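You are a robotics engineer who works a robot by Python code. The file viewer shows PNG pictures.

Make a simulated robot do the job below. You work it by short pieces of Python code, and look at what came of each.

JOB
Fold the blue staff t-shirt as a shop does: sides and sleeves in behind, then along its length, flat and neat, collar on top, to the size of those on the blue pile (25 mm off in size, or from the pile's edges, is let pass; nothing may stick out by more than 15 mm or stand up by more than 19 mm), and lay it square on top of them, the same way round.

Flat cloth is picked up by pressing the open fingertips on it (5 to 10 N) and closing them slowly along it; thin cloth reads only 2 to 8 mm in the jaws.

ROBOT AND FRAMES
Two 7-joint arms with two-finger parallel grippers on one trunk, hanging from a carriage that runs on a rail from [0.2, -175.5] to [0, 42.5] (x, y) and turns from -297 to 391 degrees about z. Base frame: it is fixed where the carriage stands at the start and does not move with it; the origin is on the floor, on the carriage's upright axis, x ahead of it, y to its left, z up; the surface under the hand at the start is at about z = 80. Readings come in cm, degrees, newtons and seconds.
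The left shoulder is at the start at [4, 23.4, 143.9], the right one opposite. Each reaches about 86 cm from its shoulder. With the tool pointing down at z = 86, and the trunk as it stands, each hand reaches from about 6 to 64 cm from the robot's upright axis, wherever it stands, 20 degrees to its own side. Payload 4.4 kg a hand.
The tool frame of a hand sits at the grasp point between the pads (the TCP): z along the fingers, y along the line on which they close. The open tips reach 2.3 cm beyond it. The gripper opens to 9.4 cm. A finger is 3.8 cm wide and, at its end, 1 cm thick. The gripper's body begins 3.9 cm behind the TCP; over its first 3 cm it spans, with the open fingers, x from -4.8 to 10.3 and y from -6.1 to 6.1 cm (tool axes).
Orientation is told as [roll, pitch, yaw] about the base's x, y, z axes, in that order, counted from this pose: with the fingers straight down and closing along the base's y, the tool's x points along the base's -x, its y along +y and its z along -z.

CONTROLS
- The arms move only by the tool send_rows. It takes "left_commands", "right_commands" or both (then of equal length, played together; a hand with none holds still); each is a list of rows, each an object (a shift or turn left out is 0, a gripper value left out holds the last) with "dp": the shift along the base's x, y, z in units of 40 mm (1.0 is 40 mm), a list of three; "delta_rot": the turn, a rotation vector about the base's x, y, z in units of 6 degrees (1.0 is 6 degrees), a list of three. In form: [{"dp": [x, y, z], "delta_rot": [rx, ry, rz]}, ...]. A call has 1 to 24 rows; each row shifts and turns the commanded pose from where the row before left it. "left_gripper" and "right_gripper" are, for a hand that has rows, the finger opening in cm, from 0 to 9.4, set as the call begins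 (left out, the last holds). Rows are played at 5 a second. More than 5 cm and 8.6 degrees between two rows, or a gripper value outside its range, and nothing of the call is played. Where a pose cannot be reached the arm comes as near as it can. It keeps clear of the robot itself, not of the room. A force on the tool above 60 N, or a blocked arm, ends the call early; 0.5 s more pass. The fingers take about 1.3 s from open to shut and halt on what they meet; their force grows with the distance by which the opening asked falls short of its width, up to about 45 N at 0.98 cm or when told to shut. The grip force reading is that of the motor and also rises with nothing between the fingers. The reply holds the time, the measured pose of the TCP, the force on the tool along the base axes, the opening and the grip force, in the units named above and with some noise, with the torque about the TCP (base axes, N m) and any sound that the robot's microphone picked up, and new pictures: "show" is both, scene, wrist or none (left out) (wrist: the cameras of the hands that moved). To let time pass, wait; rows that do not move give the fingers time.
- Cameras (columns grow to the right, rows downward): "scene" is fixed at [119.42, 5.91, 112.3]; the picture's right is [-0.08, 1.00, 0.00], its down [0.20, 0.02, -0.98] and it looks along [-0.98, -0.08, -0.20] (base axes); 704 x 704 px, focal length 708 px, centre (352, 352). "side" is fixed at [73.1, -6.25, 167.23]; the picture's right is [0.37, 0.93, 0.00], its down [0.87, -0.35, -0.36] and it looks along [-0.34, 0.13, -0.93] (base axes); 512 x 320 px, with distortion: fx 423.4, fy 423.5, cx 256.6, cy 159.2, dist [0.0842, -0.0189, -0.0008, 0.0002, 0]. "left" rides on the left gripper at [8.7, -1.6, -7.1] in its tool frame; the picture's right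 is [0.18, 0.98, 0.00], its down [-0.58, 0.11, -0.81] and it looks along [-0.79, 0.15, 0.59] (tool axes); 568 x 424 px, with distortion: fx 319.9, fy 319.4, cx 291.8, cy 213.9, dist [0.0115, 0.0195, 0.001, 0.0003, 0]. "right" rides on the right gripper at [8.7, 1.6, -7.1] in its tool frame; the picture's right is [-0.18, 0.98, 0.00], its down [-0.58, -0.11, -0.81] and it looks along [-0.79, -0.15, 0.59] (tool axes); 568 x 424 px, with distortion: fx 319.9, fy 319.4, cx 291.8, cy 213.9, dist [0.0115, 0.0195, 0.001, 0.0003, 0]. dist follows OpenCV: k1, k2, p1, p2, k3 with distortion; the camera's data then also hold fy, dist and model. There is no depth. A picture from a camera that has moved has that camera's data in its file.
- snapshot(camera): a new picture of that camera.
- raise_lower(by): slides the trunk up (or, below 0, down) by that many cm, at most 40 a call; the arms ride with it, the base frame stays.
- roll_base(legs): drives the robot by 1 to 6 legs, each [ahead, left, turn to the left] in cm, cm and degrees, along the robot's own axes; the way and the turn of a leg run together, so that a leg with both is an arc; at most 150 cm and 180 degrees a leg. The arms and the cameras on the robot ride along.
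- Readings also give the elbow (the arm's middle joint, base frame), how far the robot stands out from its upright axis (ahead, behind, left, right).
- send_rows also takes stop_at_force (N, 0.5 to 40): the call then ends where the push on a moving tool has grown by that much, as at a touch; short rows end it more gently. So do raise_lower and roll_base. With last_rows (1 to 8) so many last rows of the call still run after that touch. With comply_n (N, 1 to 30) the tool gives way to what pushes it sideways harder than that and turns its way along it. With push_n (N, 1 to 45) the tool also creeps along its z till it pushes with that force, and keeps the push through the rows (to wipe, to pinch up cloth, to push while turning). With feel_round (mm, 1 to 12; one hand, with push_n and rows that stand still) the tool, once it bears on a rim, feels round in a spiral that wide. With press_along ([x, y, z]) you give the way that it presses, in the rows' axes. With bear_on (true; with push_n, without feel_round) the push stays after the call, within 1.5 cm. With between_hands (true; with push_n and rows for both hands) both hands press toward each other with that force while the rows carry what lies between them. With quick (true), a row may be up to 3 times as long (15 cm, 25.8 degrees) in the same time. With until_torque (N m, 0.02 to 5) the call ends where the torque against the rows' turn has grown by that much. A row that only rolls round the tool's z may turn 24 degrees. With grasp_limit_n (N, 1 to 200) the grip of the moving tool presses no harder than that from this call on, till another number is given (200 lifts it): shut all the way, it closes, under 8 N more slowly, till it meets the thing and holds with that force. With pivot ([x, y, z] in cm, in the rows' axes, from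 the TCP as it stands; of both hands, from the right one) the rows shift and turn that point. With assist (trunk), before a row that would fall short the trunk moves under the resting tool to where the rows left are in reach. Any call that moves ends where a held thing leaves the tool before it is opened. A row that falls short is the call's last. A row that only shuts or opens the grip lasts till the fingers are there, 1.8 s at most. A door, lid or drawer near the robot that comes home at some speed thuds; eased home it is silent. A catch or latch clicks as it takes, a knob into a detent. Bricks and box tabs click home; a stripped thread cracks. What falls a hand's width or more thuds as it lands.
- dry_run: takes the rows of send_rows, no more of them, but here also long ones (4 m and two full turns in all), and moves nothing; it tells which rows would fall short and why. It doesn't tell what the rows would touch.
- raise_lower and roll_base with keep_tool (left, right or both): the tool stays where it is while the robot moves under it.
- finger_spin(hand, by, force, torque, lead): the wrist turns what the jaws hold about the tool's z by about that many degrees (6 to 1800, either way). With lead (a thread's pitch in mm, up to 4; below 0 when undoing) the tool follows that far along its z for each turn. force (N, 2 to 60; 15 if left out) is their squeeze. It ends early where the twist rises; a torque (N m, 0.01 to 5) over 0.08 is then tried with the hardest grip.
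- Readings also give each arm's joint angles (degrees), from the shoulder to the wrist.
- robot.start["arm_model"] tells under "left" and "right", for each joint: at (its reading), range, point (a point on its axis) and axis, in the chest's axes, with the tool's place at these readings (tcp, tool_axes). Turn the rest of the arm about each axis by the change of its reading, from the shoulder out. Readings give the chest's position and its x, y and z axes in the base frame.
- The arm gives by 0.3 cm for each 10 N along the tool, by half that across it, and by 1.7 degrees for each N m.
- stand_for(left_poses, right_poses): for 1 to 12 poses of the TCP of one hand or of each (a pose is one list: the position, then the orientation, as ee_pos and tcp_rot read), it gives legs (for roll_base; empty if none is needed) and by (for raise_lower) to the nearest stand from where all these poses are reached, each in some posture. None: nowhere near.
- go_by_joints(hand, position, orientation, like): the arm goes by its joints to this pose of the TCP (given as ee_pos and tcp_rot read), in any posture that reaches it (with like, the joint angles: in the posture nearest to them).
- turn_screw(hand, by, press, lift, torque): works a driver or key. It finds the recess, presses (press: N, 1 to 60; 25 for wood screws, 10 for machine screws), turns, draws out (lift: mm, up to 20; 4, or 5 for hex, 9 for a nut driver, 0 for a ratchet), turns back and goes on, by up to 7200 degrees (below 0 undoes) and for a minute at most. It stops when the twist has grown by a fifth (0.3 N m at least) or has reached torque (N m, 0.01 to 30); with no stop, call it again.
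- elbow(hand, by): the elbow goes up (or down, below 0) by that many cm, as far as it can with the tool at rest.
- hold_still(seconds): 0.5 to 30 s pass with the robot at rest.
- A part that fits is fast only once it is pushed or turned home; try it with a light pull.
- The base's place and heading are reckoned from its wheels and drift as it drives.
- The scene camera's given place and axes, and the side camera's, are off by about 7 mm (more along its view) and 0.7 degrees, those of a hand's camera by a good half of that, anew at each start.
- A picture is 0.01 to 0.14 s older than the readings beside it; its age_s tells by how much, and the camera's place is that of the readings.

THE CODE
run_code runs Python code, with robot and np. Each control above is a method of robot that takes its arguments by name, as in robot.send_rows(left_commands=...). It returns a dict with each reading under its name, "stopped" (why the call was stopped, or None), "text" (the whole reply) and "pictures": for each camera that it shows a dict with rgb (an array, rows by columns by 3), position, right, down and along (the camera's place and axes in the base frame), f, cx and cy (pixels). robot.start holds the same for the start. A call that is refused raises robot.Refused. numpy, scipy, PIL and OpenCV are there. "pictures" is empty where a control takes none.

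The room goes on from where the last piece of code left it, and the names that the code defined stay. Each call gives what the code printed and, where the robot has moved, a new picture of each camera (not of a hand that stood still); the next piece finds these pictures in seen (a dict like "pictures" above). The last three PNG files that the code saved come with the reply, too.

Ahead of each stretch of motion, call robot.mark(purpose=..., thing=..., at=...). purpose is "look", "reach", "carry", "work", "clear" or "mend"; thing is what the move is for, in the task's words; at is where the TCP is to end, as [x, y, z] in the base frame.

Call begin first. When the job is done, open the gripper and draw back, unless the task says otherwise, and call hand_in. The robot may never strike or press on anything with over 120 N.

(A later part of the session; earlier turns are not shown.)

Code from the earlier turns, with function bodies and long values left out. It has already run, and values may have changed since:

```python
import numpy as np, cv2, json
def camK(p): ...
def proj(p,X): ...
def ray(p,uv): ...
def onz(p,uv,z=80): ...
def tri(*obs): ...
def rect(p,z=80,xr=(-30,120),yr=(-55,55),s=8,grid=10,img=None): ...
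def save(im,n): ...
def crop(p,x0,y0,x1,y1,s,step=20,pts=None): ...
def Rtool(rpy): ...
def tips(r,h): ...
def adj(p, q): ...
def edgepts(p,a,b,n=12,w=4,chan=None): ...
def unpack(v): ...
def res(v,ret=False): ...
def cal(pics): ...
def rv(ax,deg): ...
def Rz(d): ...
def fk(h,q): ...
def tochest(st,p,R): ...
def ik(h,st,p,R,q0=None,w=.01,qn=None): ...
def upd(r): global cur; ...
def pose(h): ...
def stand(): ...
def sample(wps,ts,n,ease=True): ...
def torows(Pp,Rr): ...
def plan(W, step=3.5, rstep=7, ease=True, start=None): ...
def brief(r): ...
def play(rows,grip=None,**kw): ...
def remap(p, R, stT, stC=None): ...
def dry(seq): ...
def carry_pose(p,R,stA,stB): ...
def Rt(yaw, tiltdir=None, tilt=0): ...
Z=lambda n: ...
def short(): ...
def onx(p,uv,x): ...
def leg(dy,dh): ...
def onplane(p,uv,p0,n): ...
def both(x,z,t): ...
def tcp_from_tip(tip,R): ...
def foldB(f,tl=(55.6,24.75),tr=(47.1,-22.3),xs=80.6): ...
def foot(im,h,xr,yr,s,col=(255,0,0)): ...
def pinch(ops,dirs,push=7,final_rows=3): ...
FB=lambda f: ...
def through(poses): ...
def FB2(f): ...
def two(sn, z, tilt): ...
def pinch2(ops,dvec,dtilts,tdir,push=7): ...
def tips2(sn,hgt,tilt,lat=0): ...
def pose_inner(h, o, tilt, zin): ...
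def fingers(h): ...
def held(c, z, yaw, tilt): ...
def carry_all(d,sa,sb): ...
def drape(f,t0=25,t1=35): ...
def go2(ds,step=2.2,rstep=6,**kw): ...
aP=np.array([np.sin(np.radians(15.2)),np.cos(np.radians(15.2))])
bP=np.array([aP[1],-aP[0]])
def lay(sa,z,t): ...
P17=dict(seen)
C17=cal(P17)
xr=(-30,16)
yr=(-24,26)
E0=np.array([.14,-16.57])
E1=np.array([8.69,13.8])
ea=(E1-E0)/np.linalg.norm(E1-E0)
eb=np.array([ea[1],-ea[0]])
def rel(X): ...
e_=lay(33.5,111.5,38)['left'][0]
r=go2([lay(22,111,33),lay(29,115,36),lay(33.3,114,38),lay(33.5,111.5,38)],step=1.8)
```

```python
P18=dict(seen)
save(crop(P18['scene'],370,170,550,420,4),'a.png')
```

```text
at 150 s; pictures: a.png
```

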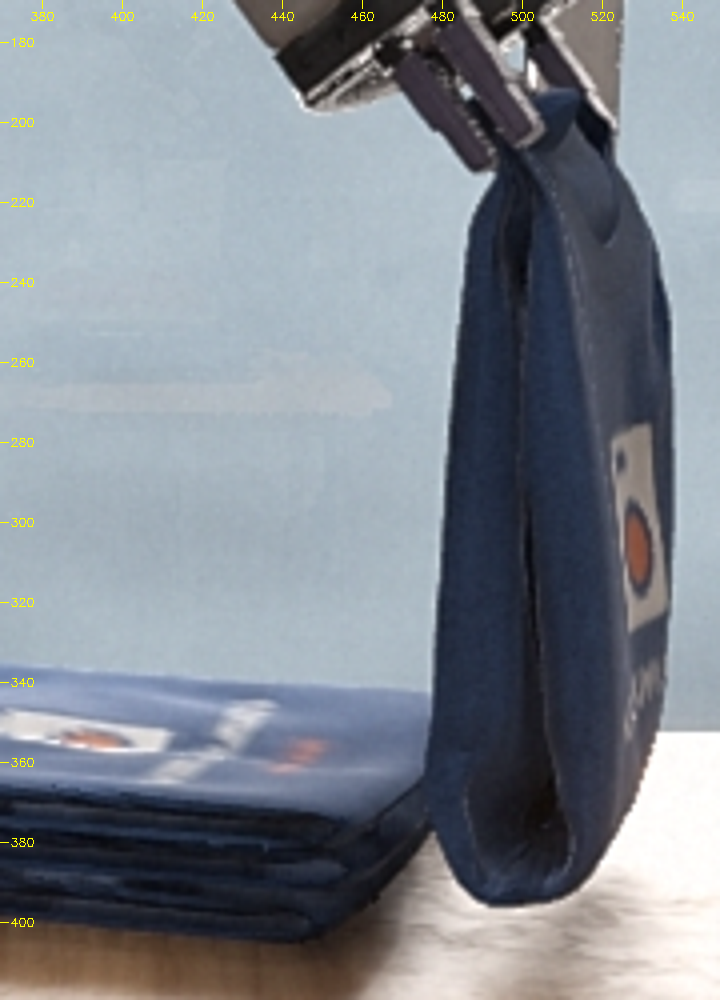

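```python
e_=lay(0,86.9,35)['left'][0]
robot.mark(purpose='carry',thing='folded blue staff t-shirt',at=[float(x) for x in e_])
r=go2([lay(27,111.3,37),lay(20.5,108.3,35),lay(14.5,103.7,33),lay(9.5,98.5,33)],step=1.6); brief(r)
```

```text
stopped: None t 154.0 stand [0.08, 41.5, -100.0] 134.05
  left [1.48, -5.12, 100.4] [-33.3, -0.1, 164.8] F [0.0, 2.8, -0.6] open 0.65 12.9 elb [26.8, -3.2, 127.9] q [82.1, 21.0, -111.6, 83.7, 113.4, -84.0, -37.9]
  right [-20.32, 1.13, 100.45] [32.8, -0.1, -15.1] F [4.1, 0.3, 0.8] open 0.73 29.6 elb [-45.7, 15.5, 118.4] q [61.3, 31.6, -80.9, 92.7, 95.3, -98.4, -23.9]
  left joints allow a turn about the tool's z of: [130.0, -220.0]
  right joints allow a turn about the tool's z of: [200.0, -140.0]
at 154 s; pictures: scene, right, left, side
```

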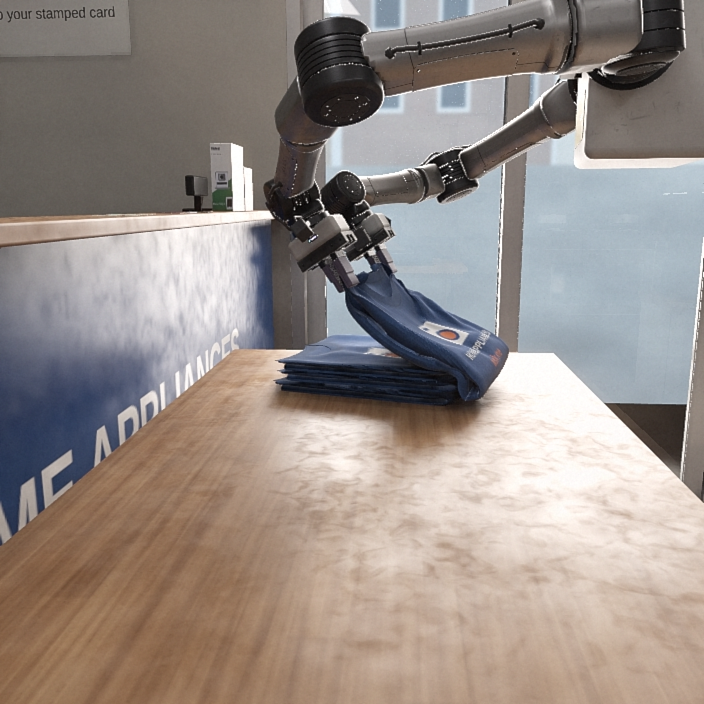

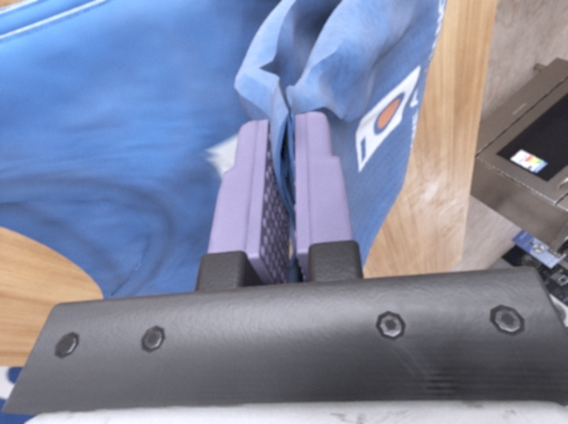

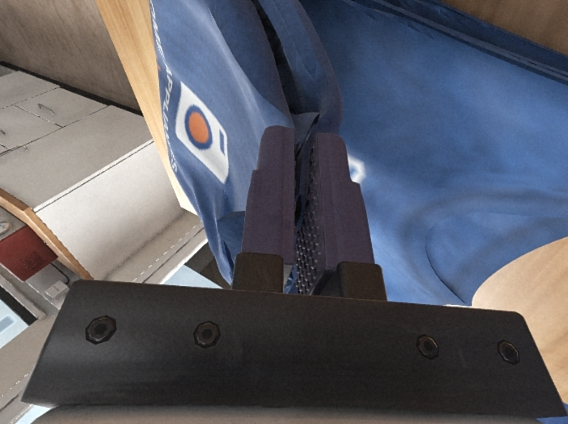

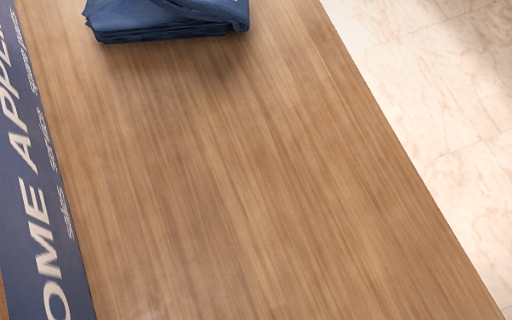

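```python
P19=dict(seen);C19=cal(P19)
save(crop(P19['scene'],265,245,515,415,5),'a.png')
save(crop(P19['side'],70,0,260,55,7,step=10),'b.png')
```

```text
at 154 s; pictures: a.png, b.png
```

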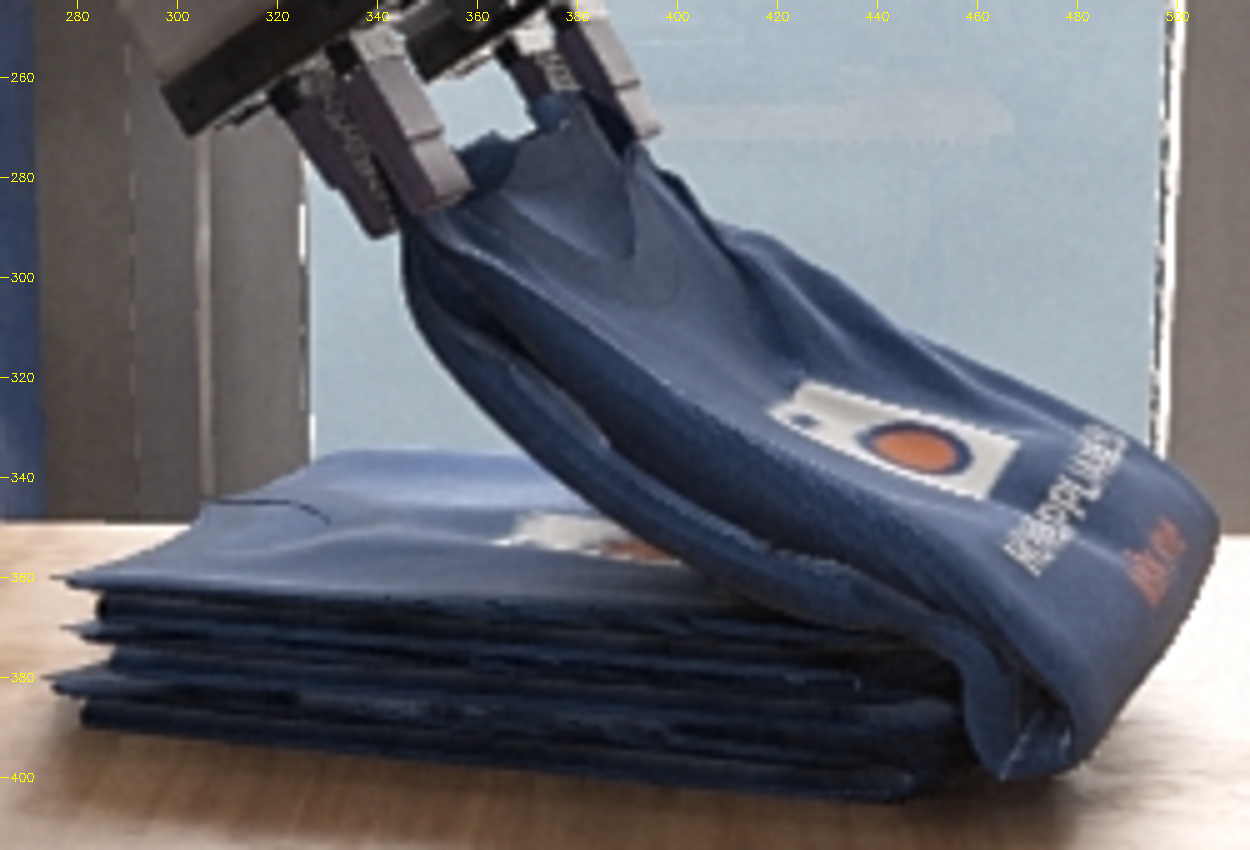

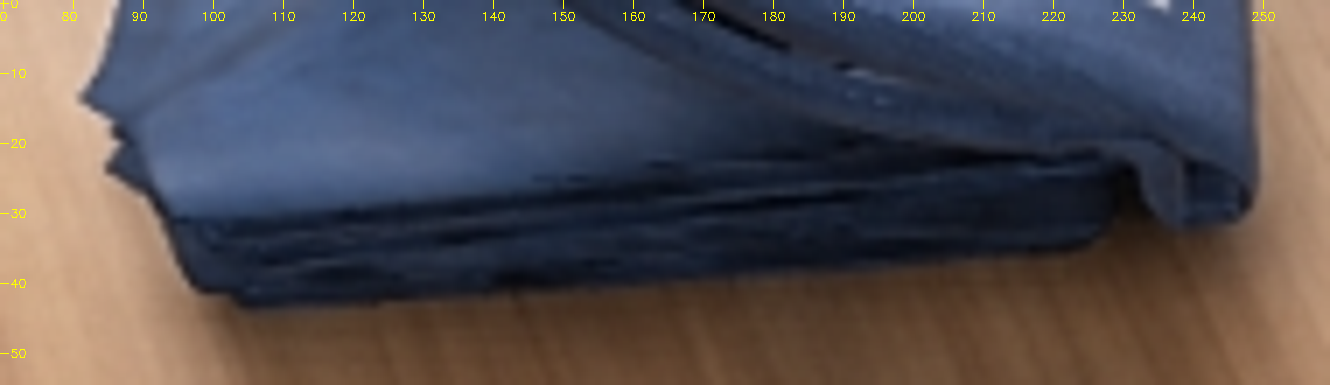

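```python
r=go2([lay(5.5,94.8,33),lay(2.2,90.6,34),lay(.5,88.2,35)],step=1.3); brief(r)
```

```text
stopped: None t 157.0 stand [0.08, 41.5, -100.0] 134.05
  left [-0.9, -13.85, 90.04] [-35.2, -0.2, 164.6] F [-0.3, 1.9, 1.4] open 0.66 14.4 elb [13.5, 0.4, 118.8] q [67.6, -0.1, -109.8, 29.6, 110.8, -93.0, -66.9]
  right [-22.6, -7.59, 90.19] [35.0, 0.4, -15.2] F [3.0, 1.4, 2.5] open 0.75 30.8 elb [-36.4, 11.6, 115.5] q [59.1, 15.8, -82.8, 51.2, 90.1, -97.3, -49.6]
  left joints allow a turn about the tool's z of: [100.0, -240.0]
  right joints allow a turn about the tool's z of: [220.0, -120.0]
at 157 s; pictures: scene, right, left, side
```

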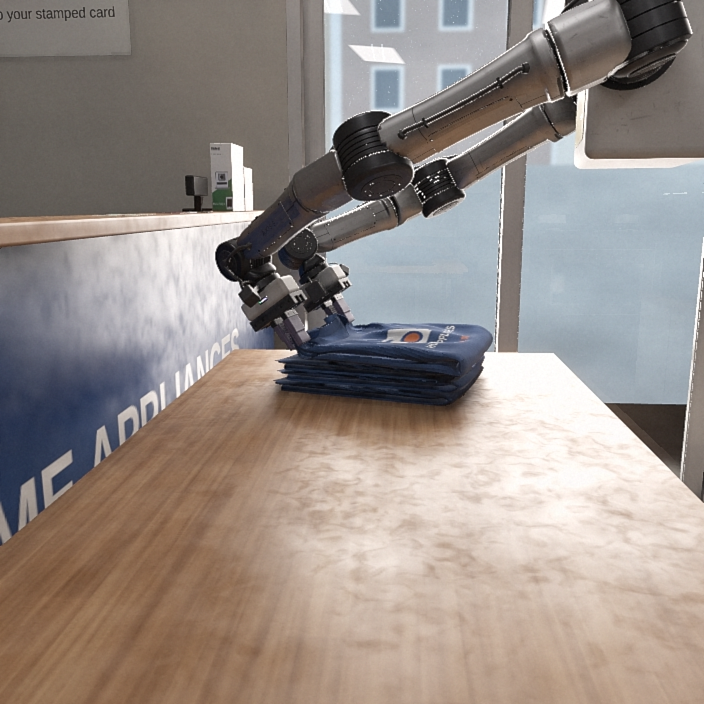

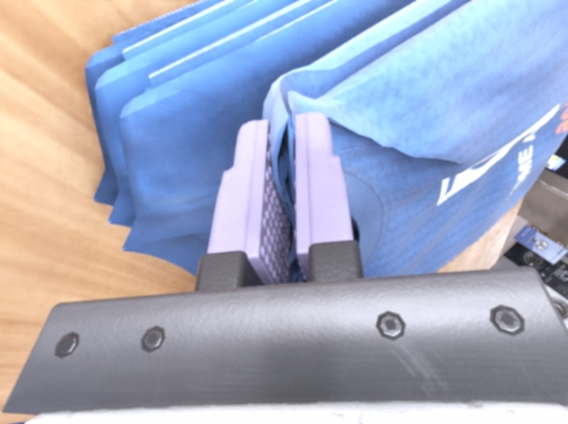

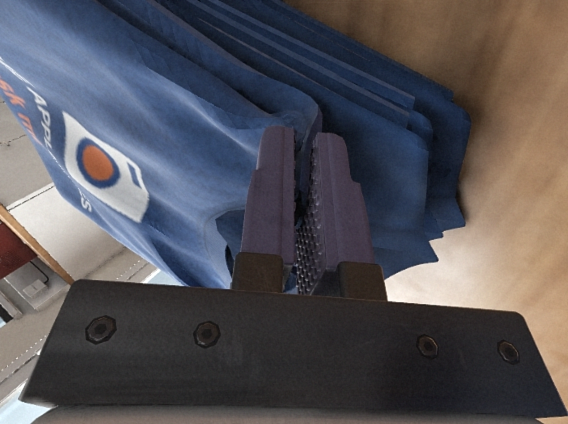

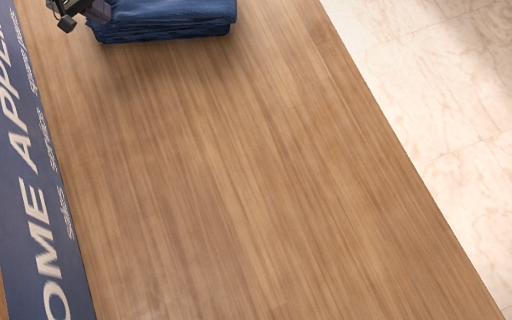

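```python
P20=dict(seen);C20=cal(P20)
save(crop(P20['scene'],255,295,505,415,5),'a.png')
save(crop(P20['side'],70,0,260,55,7,step=10),'b.png')
```

```text
at 157 s; pictures: a.png, b.png
```

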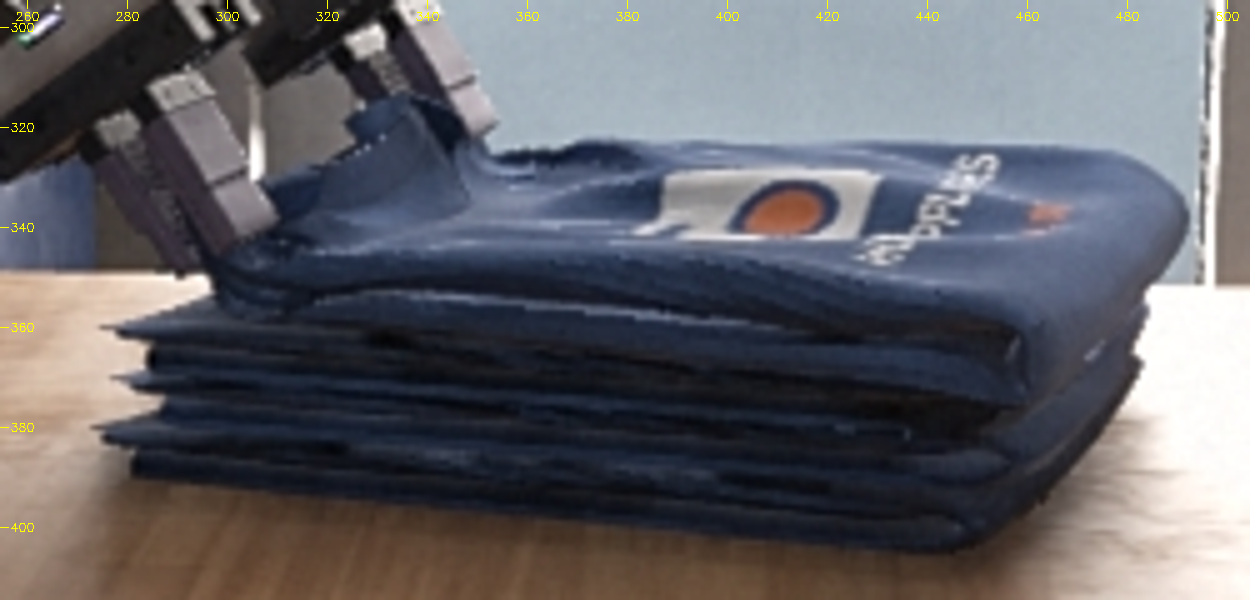

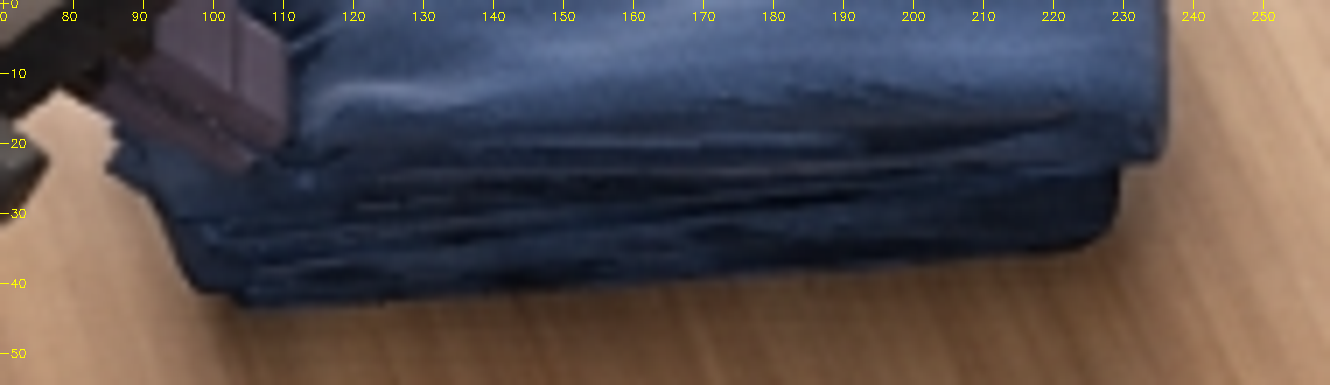

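```python
X,e_=tri((C20['scene'],(460,376)),(C20['side'],(234.5,22.5)));print(rel(X),e_,'wrist edge',onx(C20['scene'],[(216,258)],-1))
wipe=[lay(-2.6,87.2,30),lay(-4.8,87.9,24),lay(-5.6,91.5,18),lay(-3,99,10)]
dry([(stand(),d) for d in [lay(-.5,87.0,34)]+wipe])
r=go2([lay(-.5,87.0,34)],step=.6); short()
robot.mark(purpose='clear',thing='folded blue staff t-shirt',at=[float(x) for x in wipe[-1]['left'][0]])
r=upd(robot.send_rows(left_commands=Z(1),right_commands=Z(1),left_gripper=2.4,right_gripper=2.4)); short()
r=go2(wipe,step=1.3); brief(r)
```

```text
along 32.4 (pile 31.6) out 1.1 z 85.6 [array([ 0.1, -0. ]), array([-0.1,  0. ])] wrist edge [[ -1.   -27.11 103.19]]
left hand would fall short: row 2 (row 2: the arm is stretched; short by 1.2 cm and 2.0 degrees; another posture of the arm reaches the last pose; with assist the robot looks for a place from which the rows are in reach)
158.4 ('l', [-1.1, -14.73, 89.1], [-0.1, 3.3, 4.8], 0.73, 17.6) ('r', [-22.8, -8.51, 89.15], [2.9, 6.4, 12.5], 0.85, 35.4)
160.1 ('l', [-1.12, -14.68, 89.19], [-0.5, 0.6, -0.1], 2.4, 0.1) ('r', [-22.76, -8.47, 89.32], [3.6, 0.8, 1.4], 2.38, 0.1)
stopped: None t 161.0 stand [0.08, 41.5, -100.0] 134.05
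  left [-1.24, -15.31, 89.11] [-32.5, 0.2, 165.0] F [-1.3, -0.2, -0.5] open 2.4 0.0 elb [9.3, 2.5, 117.5] q [64.9, -7.1, -109.8, 13.2, 109.0, -93.5, -74.8]
  right [-23.1, -9.39, 88.81] [31.9, -0.2, -15.4] F [3.2, 0.1, 3.5] open 2.38 0.1 elb [-34.8, 11.0, 115.4] q [59.2, 13.2, -82.7, 44.6, 87.9, -94.3, -54.0]
  left hand out of reach, approached as far as the arm can: row 1 (row 1: the arm is stretched; short by 0.4 cm and 0.0 degrees)
  left joints allow a turn about the tool's z of: [100.0, -250.0]
  right joints allow a turn about the tool's z of: [220.0, -110.0]
at 161 s; pictures: scene, right, left, side
```

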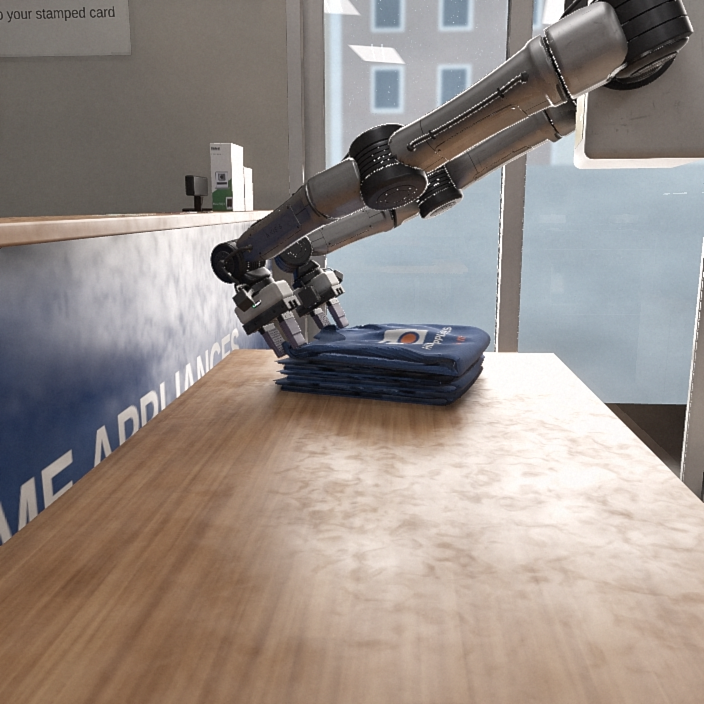

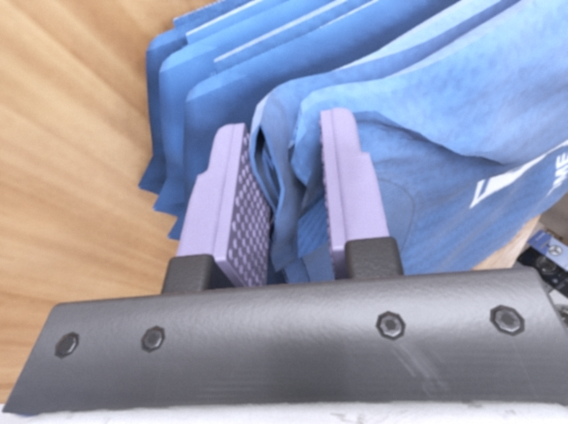

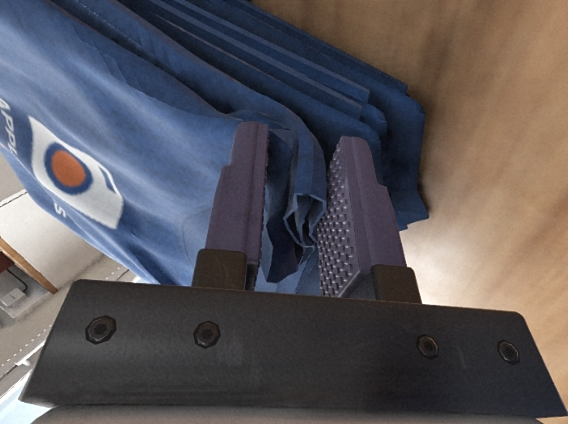

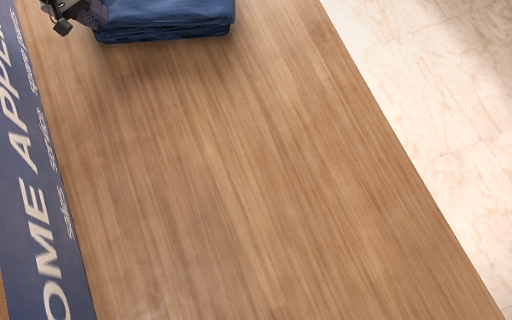

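```python
P21=dict(seen);C21=cal(P21)
save(crop(P21['scene'],255,295,505,415,5),'a.png')
save(crop(P21['side'],70,0,260,55,7,step=10),'b.png')
xr=(-32,16);yr=(-26,26)
save(np.hstack([rect(C21['right'],z=87,xr=xr,yr=yr,s=13,grid=5),rect(C21['left'],z=87,xr=xr,yr=yr,s=13,grid=5)]),'c.png')
```

```text
at 161 s; pictures: a.png, b.png, c.png
```

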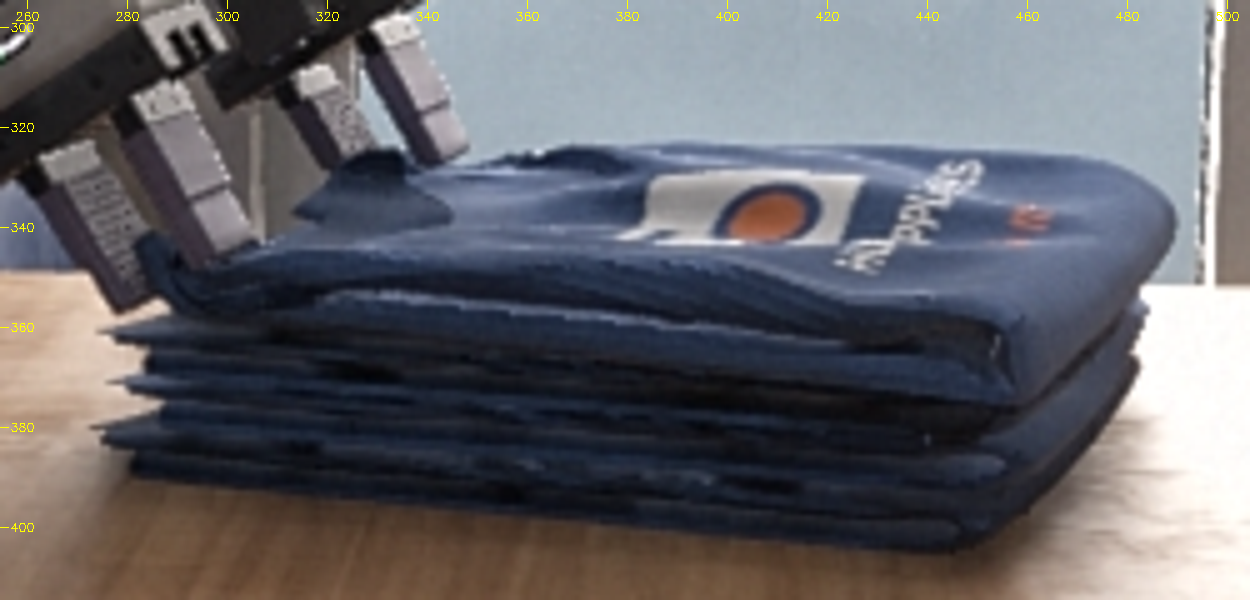

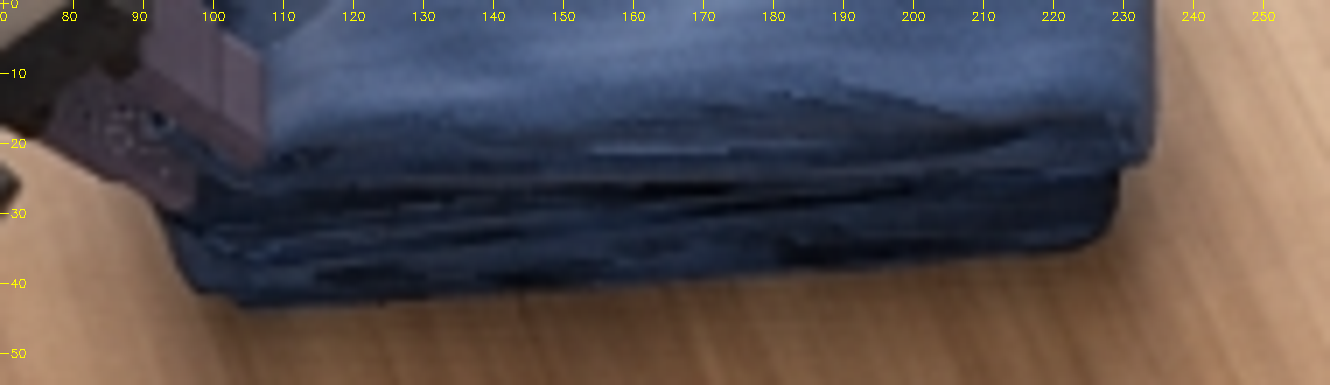

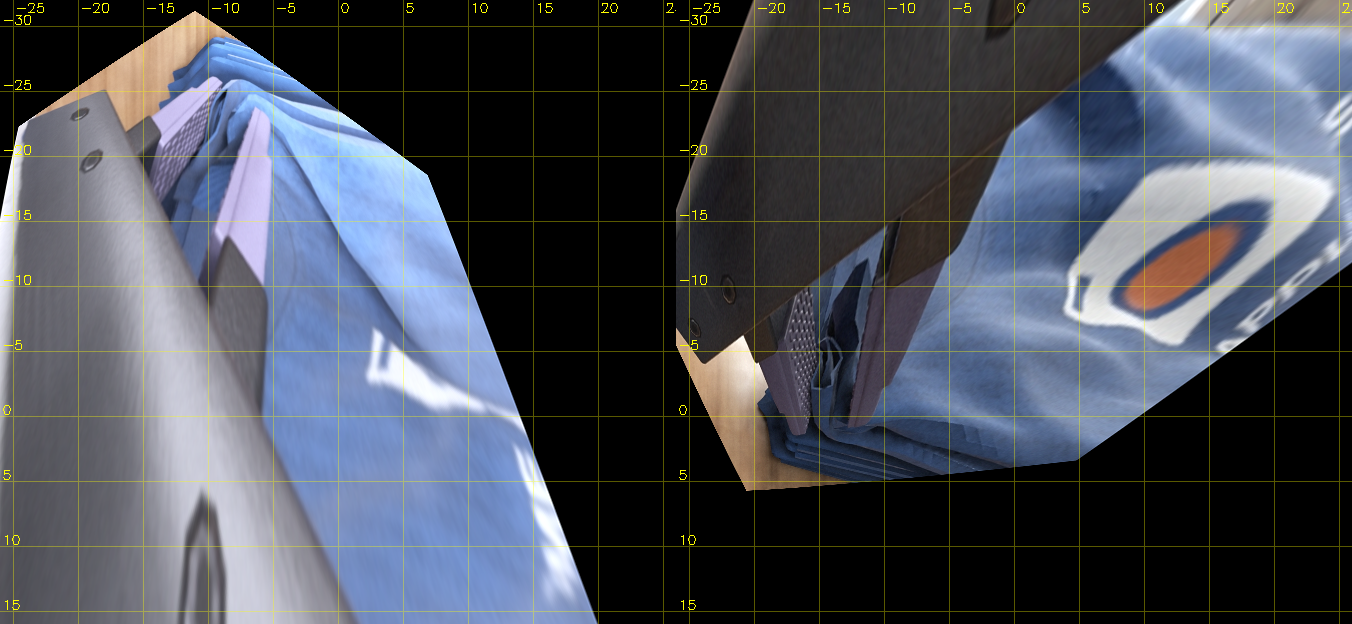

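```python
r=upd(robot.roll_base(legs=[leg(-8,0)],keep_tool='both')); brief(r)
wipe=[lay(-3,87.5,29),lay(-5,88.1,24),lay(-5.8,91.5,18),lay(-2,101,8)]
rr=dry([(stand(),d) for d in wipe])
if 'every row' in rr['text']:
    r=go2(wipe,step=1.3); brief(r)
```

```text
stopped: None t 163.4 stand [-0.12, 33.57, -99.8] 134.02
  left [-1.22, -15.42, 89.09] [-32.5, 0.2, 165.1] F [-1.2, -0.3, 0.6] open 2.4 0.1 elb [20.3, -9.2, 119.8] q [69.3, 10.4, -110.9, 59.8, 107.6, -82.2, -48.4]
  right [-23.09, -9.58, 88.84] [31.8, -0.1, -15.3] F [2.9, -0.5, 3.5] open 2.38 0.1 elb [-42.3, 7.9, 113.8] q [53.8, 26.3, -82.0, 72.6, 86.5, -92.4, -39.6]
every row is in reach
stopped: None t 166.6 stand [-0.12, 33.56, -99.8] 134.05
  left [-1.23, -15.31, 103.2] [-8.2, -0.2, 164.8] F [-0.7, -0.4, -0.7] open 2.4 0.0 elb [28.0, -11.6, 131.4] q [87.6, 22.9, -110.9, 96.2, 93.3, -71.4, -23.4]
  right [-22.99, -8.99, 103.3] [7.8, -0.2, -15.4] F [1.2, -1.2, 0.4] open 2.38 0.1 elb [-49.2, 9.3, 120.5] q [63.2, 38.3, -79.0, 106.7, 75.8, -92.4, -18.0]
  left joints allow a turn about the tool's z of: [140.0, -200.0]
  right joints allow a turn about the tool's z of: [200.0, -150.0]
at 167 s; pictures: scene, right, left, side
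```

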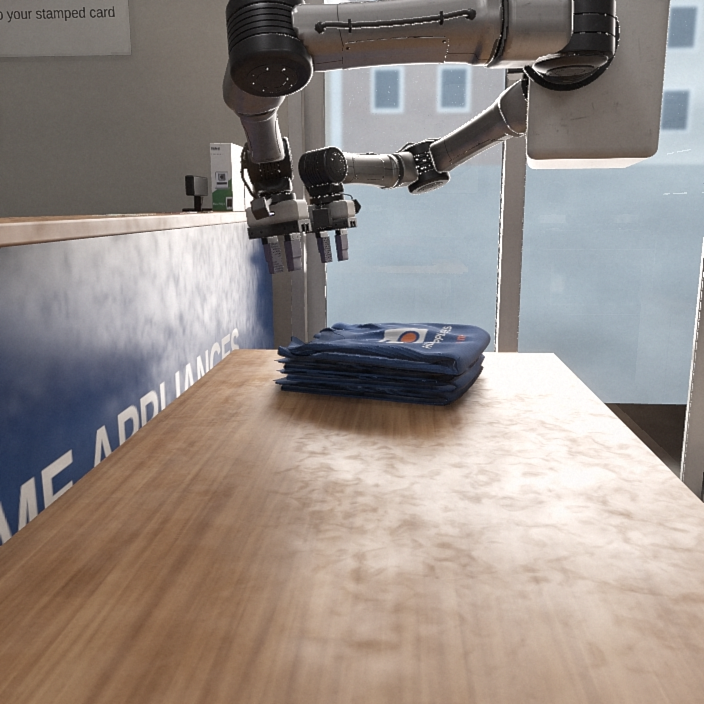

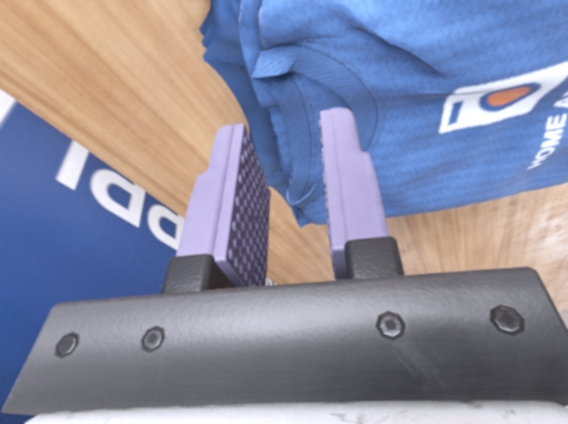

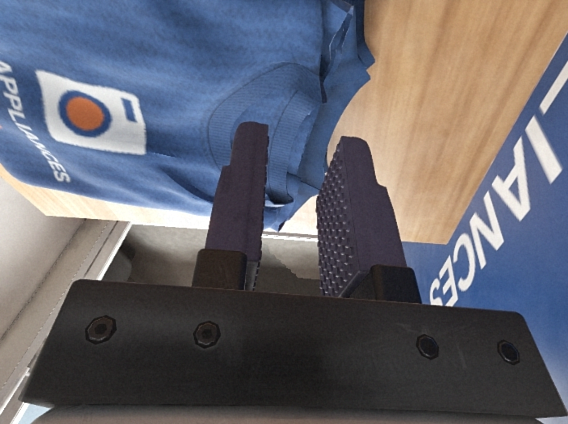

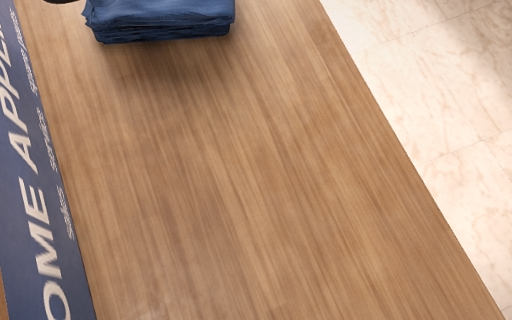

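```python
P22=dict(seen);C22=cal(P22)
save(crop(P22['scene'],255,295,505,415,5),'a.png')
save(crop(P22['side'],70,0,260,55,7,step=10),'b.png')
xr=(-32,16);yr=(-26,26)
save(np.hstack([rect(C22['right'],z=87,xr=xr,yr=yr,s=13,grid=5),rect(C22['left'],z=87,xr=xr,yr=yr,s=13,grid=5)]),'c.png')
```

```text
at 167 s; pictures: a.png, b.png, c.png
```

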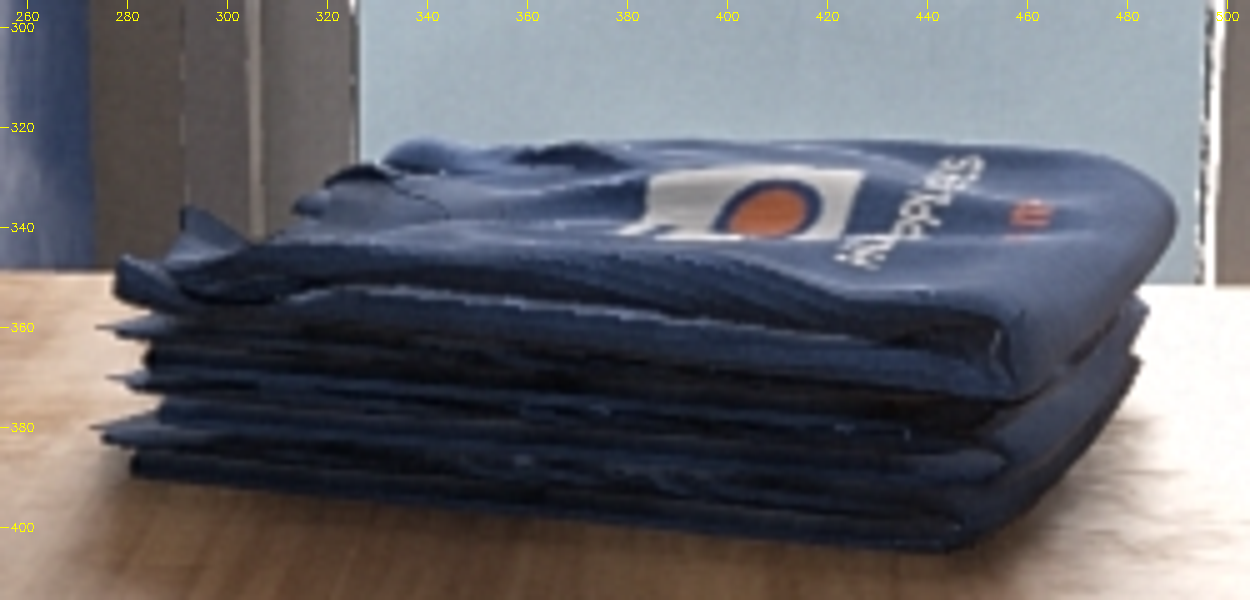

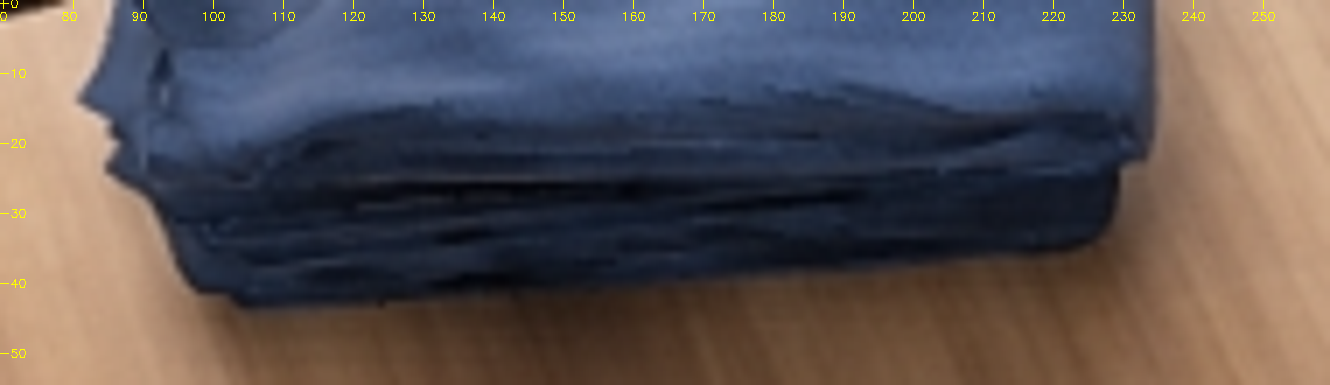

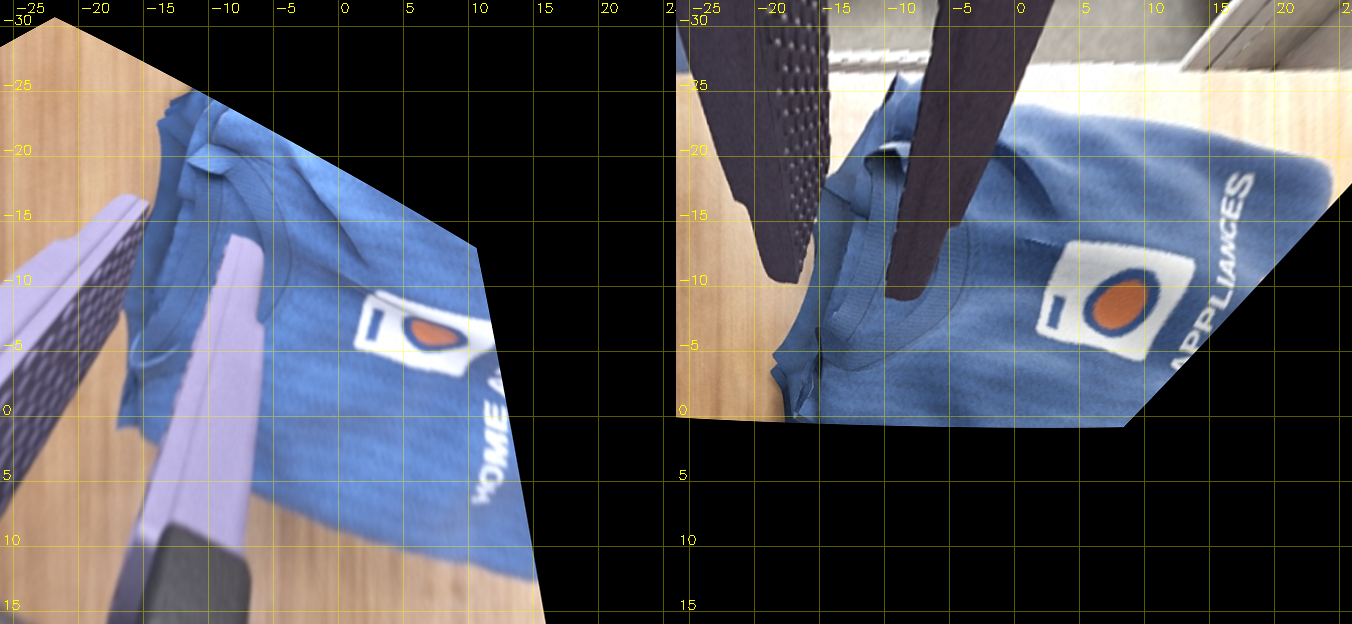

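```python
save(crop(P22['left'],0,0,400,240,3),'a.png')
save(crop(P22['right'],168,0,568,240,3),'b.png')
save(crop(P22['scene'],370,310,500,365,10,step=10),'c.png')
```

```text
at 167 s; pictures: a.png, b.png, c.png
```

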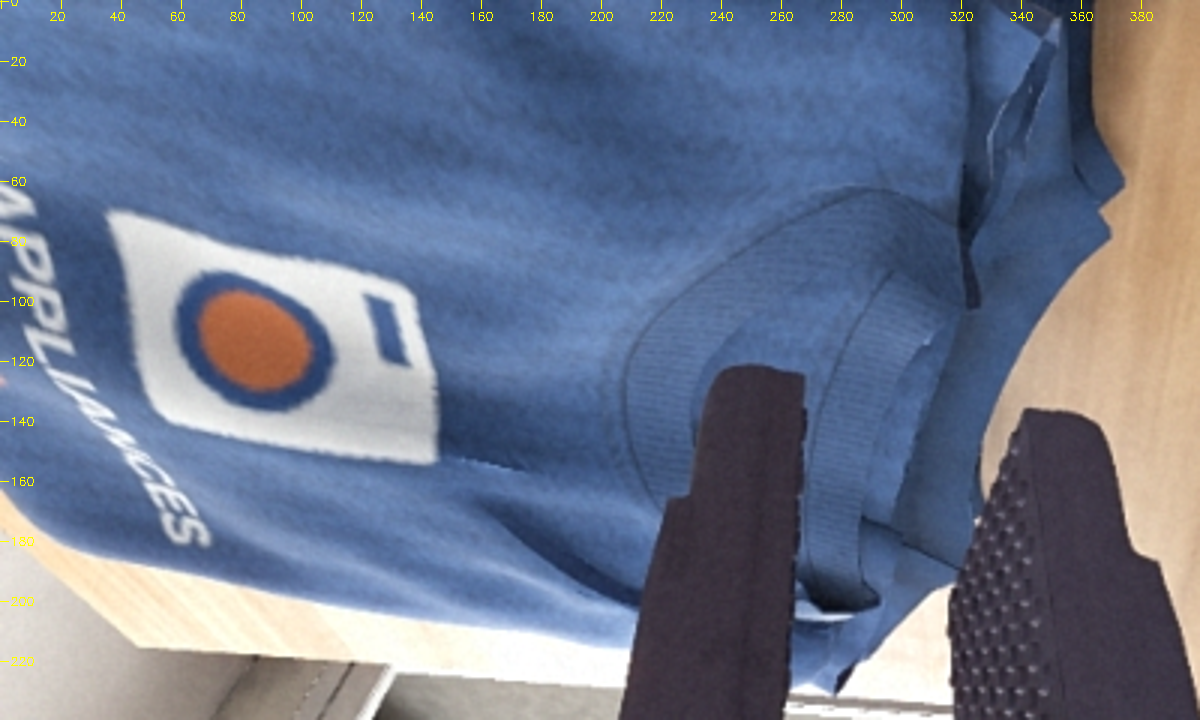

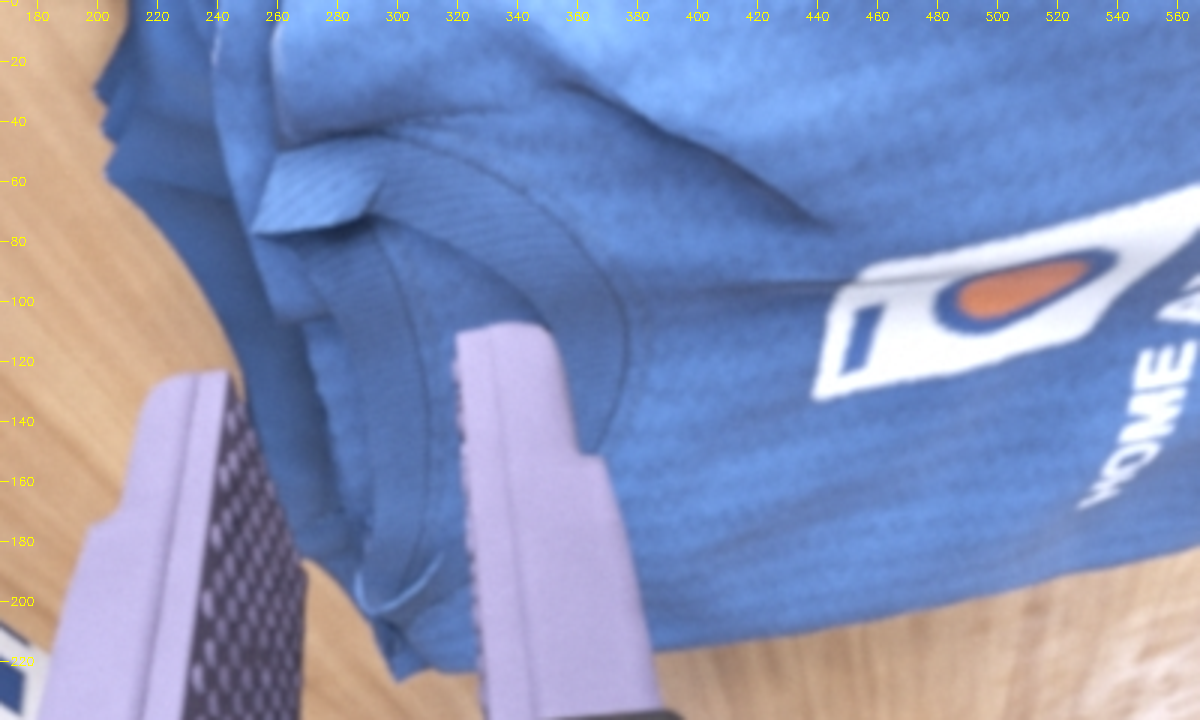

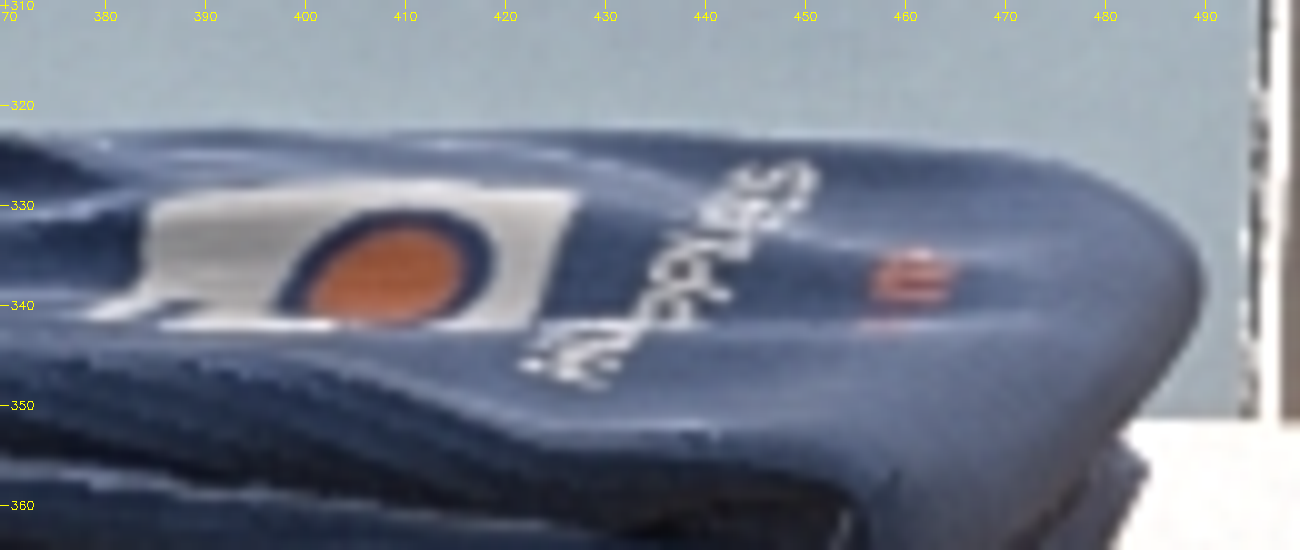

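```python
PM=np.array([-13.95,-16.5])
def ab(X): return 'a %.1f b %.1f z %.1f'%((X[:2]-PM)@aP,(X[:2]-PM)@bP,X[2])
F={'logo centre':dict(left=(85,113),right=(508.5,96),scene=(408,337.5)),
   'logo top near':dict(left=(138,95),right=(438.5,133),scene=(378,341.5)),
   'logo top far':dict(left=(146,154),right=(456,87),scene=(384,329.5)),
   'logo low near':dict(left=(35,69.5),right=(531,112)),
   'logo low far':dict(left=(53,139),scene=(427.5,328.5)),
   'S end':dict(left=(63,180),scene=(448,326)),
   'H end':dict(right=(531,165),scene=(425,347)),
   'tip B':dict(left=(325,102),right=(312,185),scene=(291.5,336),side=(93,7)),
   'tip A':dict(left=(292,200),right=(251,77),scene=(319.5,331)),
   'neck front':dict(left=(208,132),right=(376,112)),
   'hem corner B':dict(left=(352,9),right=(300,226),scene=(278.5,346)),
   'pile tip near':dict(left=(370,78),scene=(274.5,360),side=(80.5,13.5)),
   'pile tip near bottom':dict(left=(374,61),scene=(272.5,380),side=(84.5,23.3)),
   'pile tip far':dict(left=(319,189),right=(203,58))}
for k,d in F.items():
    X,e_=tri(*[(C22[c],uv) for c,uv in d.items()]); s2=''
    if 'left' in d and 'right' in d: s2=' | hands only '+ab(tri((C22['left'],d['left']),(C22['right'],d['right']))[0])
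    print(k.ljust(22),ab(X),s2,[list(x) for x in np.array(e_).round(0).astype(int).tolist()])
for k,X in dict(pile_fold_corner=[8.69,13.8,85.3],pile_sh=[.14,-16.57,85.2],pile_logo=[-8.91,2.91,84.58]).items(): print(k,ab(np.array(X)))
for k,a,b in[('fold corner low',(457,375),(232.5,22)),('fold corner top',(458,356),(229,16)),('shoulder B',(280,355),(91,25))]:
    X,e_=tri((C22['scene'],a),(C22['side'],b));print(k,ab(X),e_)
```

```text
logo centre            a 23.8 b 0.1 z 88.4  | hands only a 24.0 b 0.1 z 88.3 [[2, 1], [-3, 2], [2, 0]]
logo top near          a 18.8 b 3.1 z 87.8  | hands only a 18.9 b 3.1 z 87.6 [[0, 1], [-1, 1], [1, 1]]
logo top far           a 18.5 b -2.6 z 89.1  | hands only a 18.7 b -2.7 z 88.9 [[2, 1], [-3, 3], [2, 0]]
logo low near          a 27.3 b 3.0 z 87.8  | hands only a 27.3 b 3.0 z 87.8 [[-1, 0], [0, 0]]
logo low far           a 26.6 b -2.3 z 90.0  [[2, -1], [0, -1]]
S end                  a 28.9 b -9.6 z 89.4  [[1, -1], [0, 0]]
H end                  a 29.1 b 9.6 z 88.9  [[-2, 0], [1, 0]]
tip B                  a 4.2 b 7.6 z 87.7  | hands only a 4.6 b 6.8 z 87.4 [[-10, -10], [-14, 12], [3, 6], [0, -6]]
tip A                  a 3.3 b -6.8 z 87.2  | hands only a 3.2 b -6.8 z 87.1 [[1, 1], [2, 0], [0, 1]]
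neck front             a 13.2 b -0.2 z 86.4  | hands only a 13.2 b -0.2 z 86.4 [[0, 0], [0, 0]]
hem corner B           a 3.5 b 13.5 z 87.8  | hands only a 3.4 b 13.7 z 87.4 [[-5, 5], [1, 2], [-2, 2]]
pile tip near          a -0.0 b 7.8 z 84.1  [[-3, 1], [-1, 0], [0, 0]]
pile tip near bottom   a -0.6 b 7.4 z 80.2  [[-2, 1], [0, 0], [0, 0]]
pile tip far           a -0.1 b -7.6 z 83.7  | hands only a -0.1 b -7.6 z 83.7 [[3, 1], [4, -2]]
pile_fold_corner a 35.2 b 13.9 z 85.3
pile_sh a 3.6 b 13.6 z 85.2
pile_logo a 20.1 b -0.2 z 84.6
fold corner low a 35.6 b 14.9 z 85.7 [array([ 0.2, -0. ]), array([-0.1,  0.1])]
fold corner top a 35.3 b 15.5 z 88.8 [array([-2.7,  0.5]), array([ 1.7, -0.8])]
shoulder B a 3.5 b 12.9 z 86.3 [array([-1.5,  0.1]), array([ 1.1, -0.5])]
at 167 s; pictures: none, as the robot has not moved
```

```python
save(np.hstack([crop(P22['right'],225,0,345,130,5,step=10),crop(P22['left'],240,130,360,260,5,step=10)]),'a.png')
save(np.hstack([crop(P22['right'],250,140,370,270,5,step=10),crop(P22['left'],270,0,390,130,5,step=10)]),'b.png')
save(crop(P22['scene'],270,315,360,370,14,step=10),'c.png')
X,e_=tri((C22['scene'],(291.5,336)),(C22['side'],(93,7)));print(ab(X),e_,proj(C22['left'],X),proj(C22['right'],X))
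X,e_=tri((C22['scene'],(291.5,336)),(C22['left'],(325,102)));print(ab(X),e_,proj(C22['side'],X),proj(C22['right'],X))
for nm,a,b in[('hem flap A corner',(302,180),(259,106)),('back neck seam',(272,140),(310,140))]:
    X,e_=tri((C22['left'],a),(C22['right'],b));print(nm,ab(X),e_)
```

```text
a 4.9 b 10.8 z 89.4 [array([-0.8,  0.1]), array([ 0.6, -0.3])] [[312.81  62.42]] [[310.8  223.36]]
a 3.4 b 7.6 z 88.7 [array([-1. ,  0.2]), array([-2.4,  0.7])] [[87.97 -2.13]] [[292.39 205.15]]
hem flap A corner a 2.9 b -3.8 z 86.4 [array([-0.3, -0.1]), array([-0.4,  0.1])]
back neck seam a 6.8 b 1.0 z 86.7 [array([0.9, 0.2]), array([ 0.9, -0.2])]
at 167 s; pictures: a.png, b.png, c.png
```

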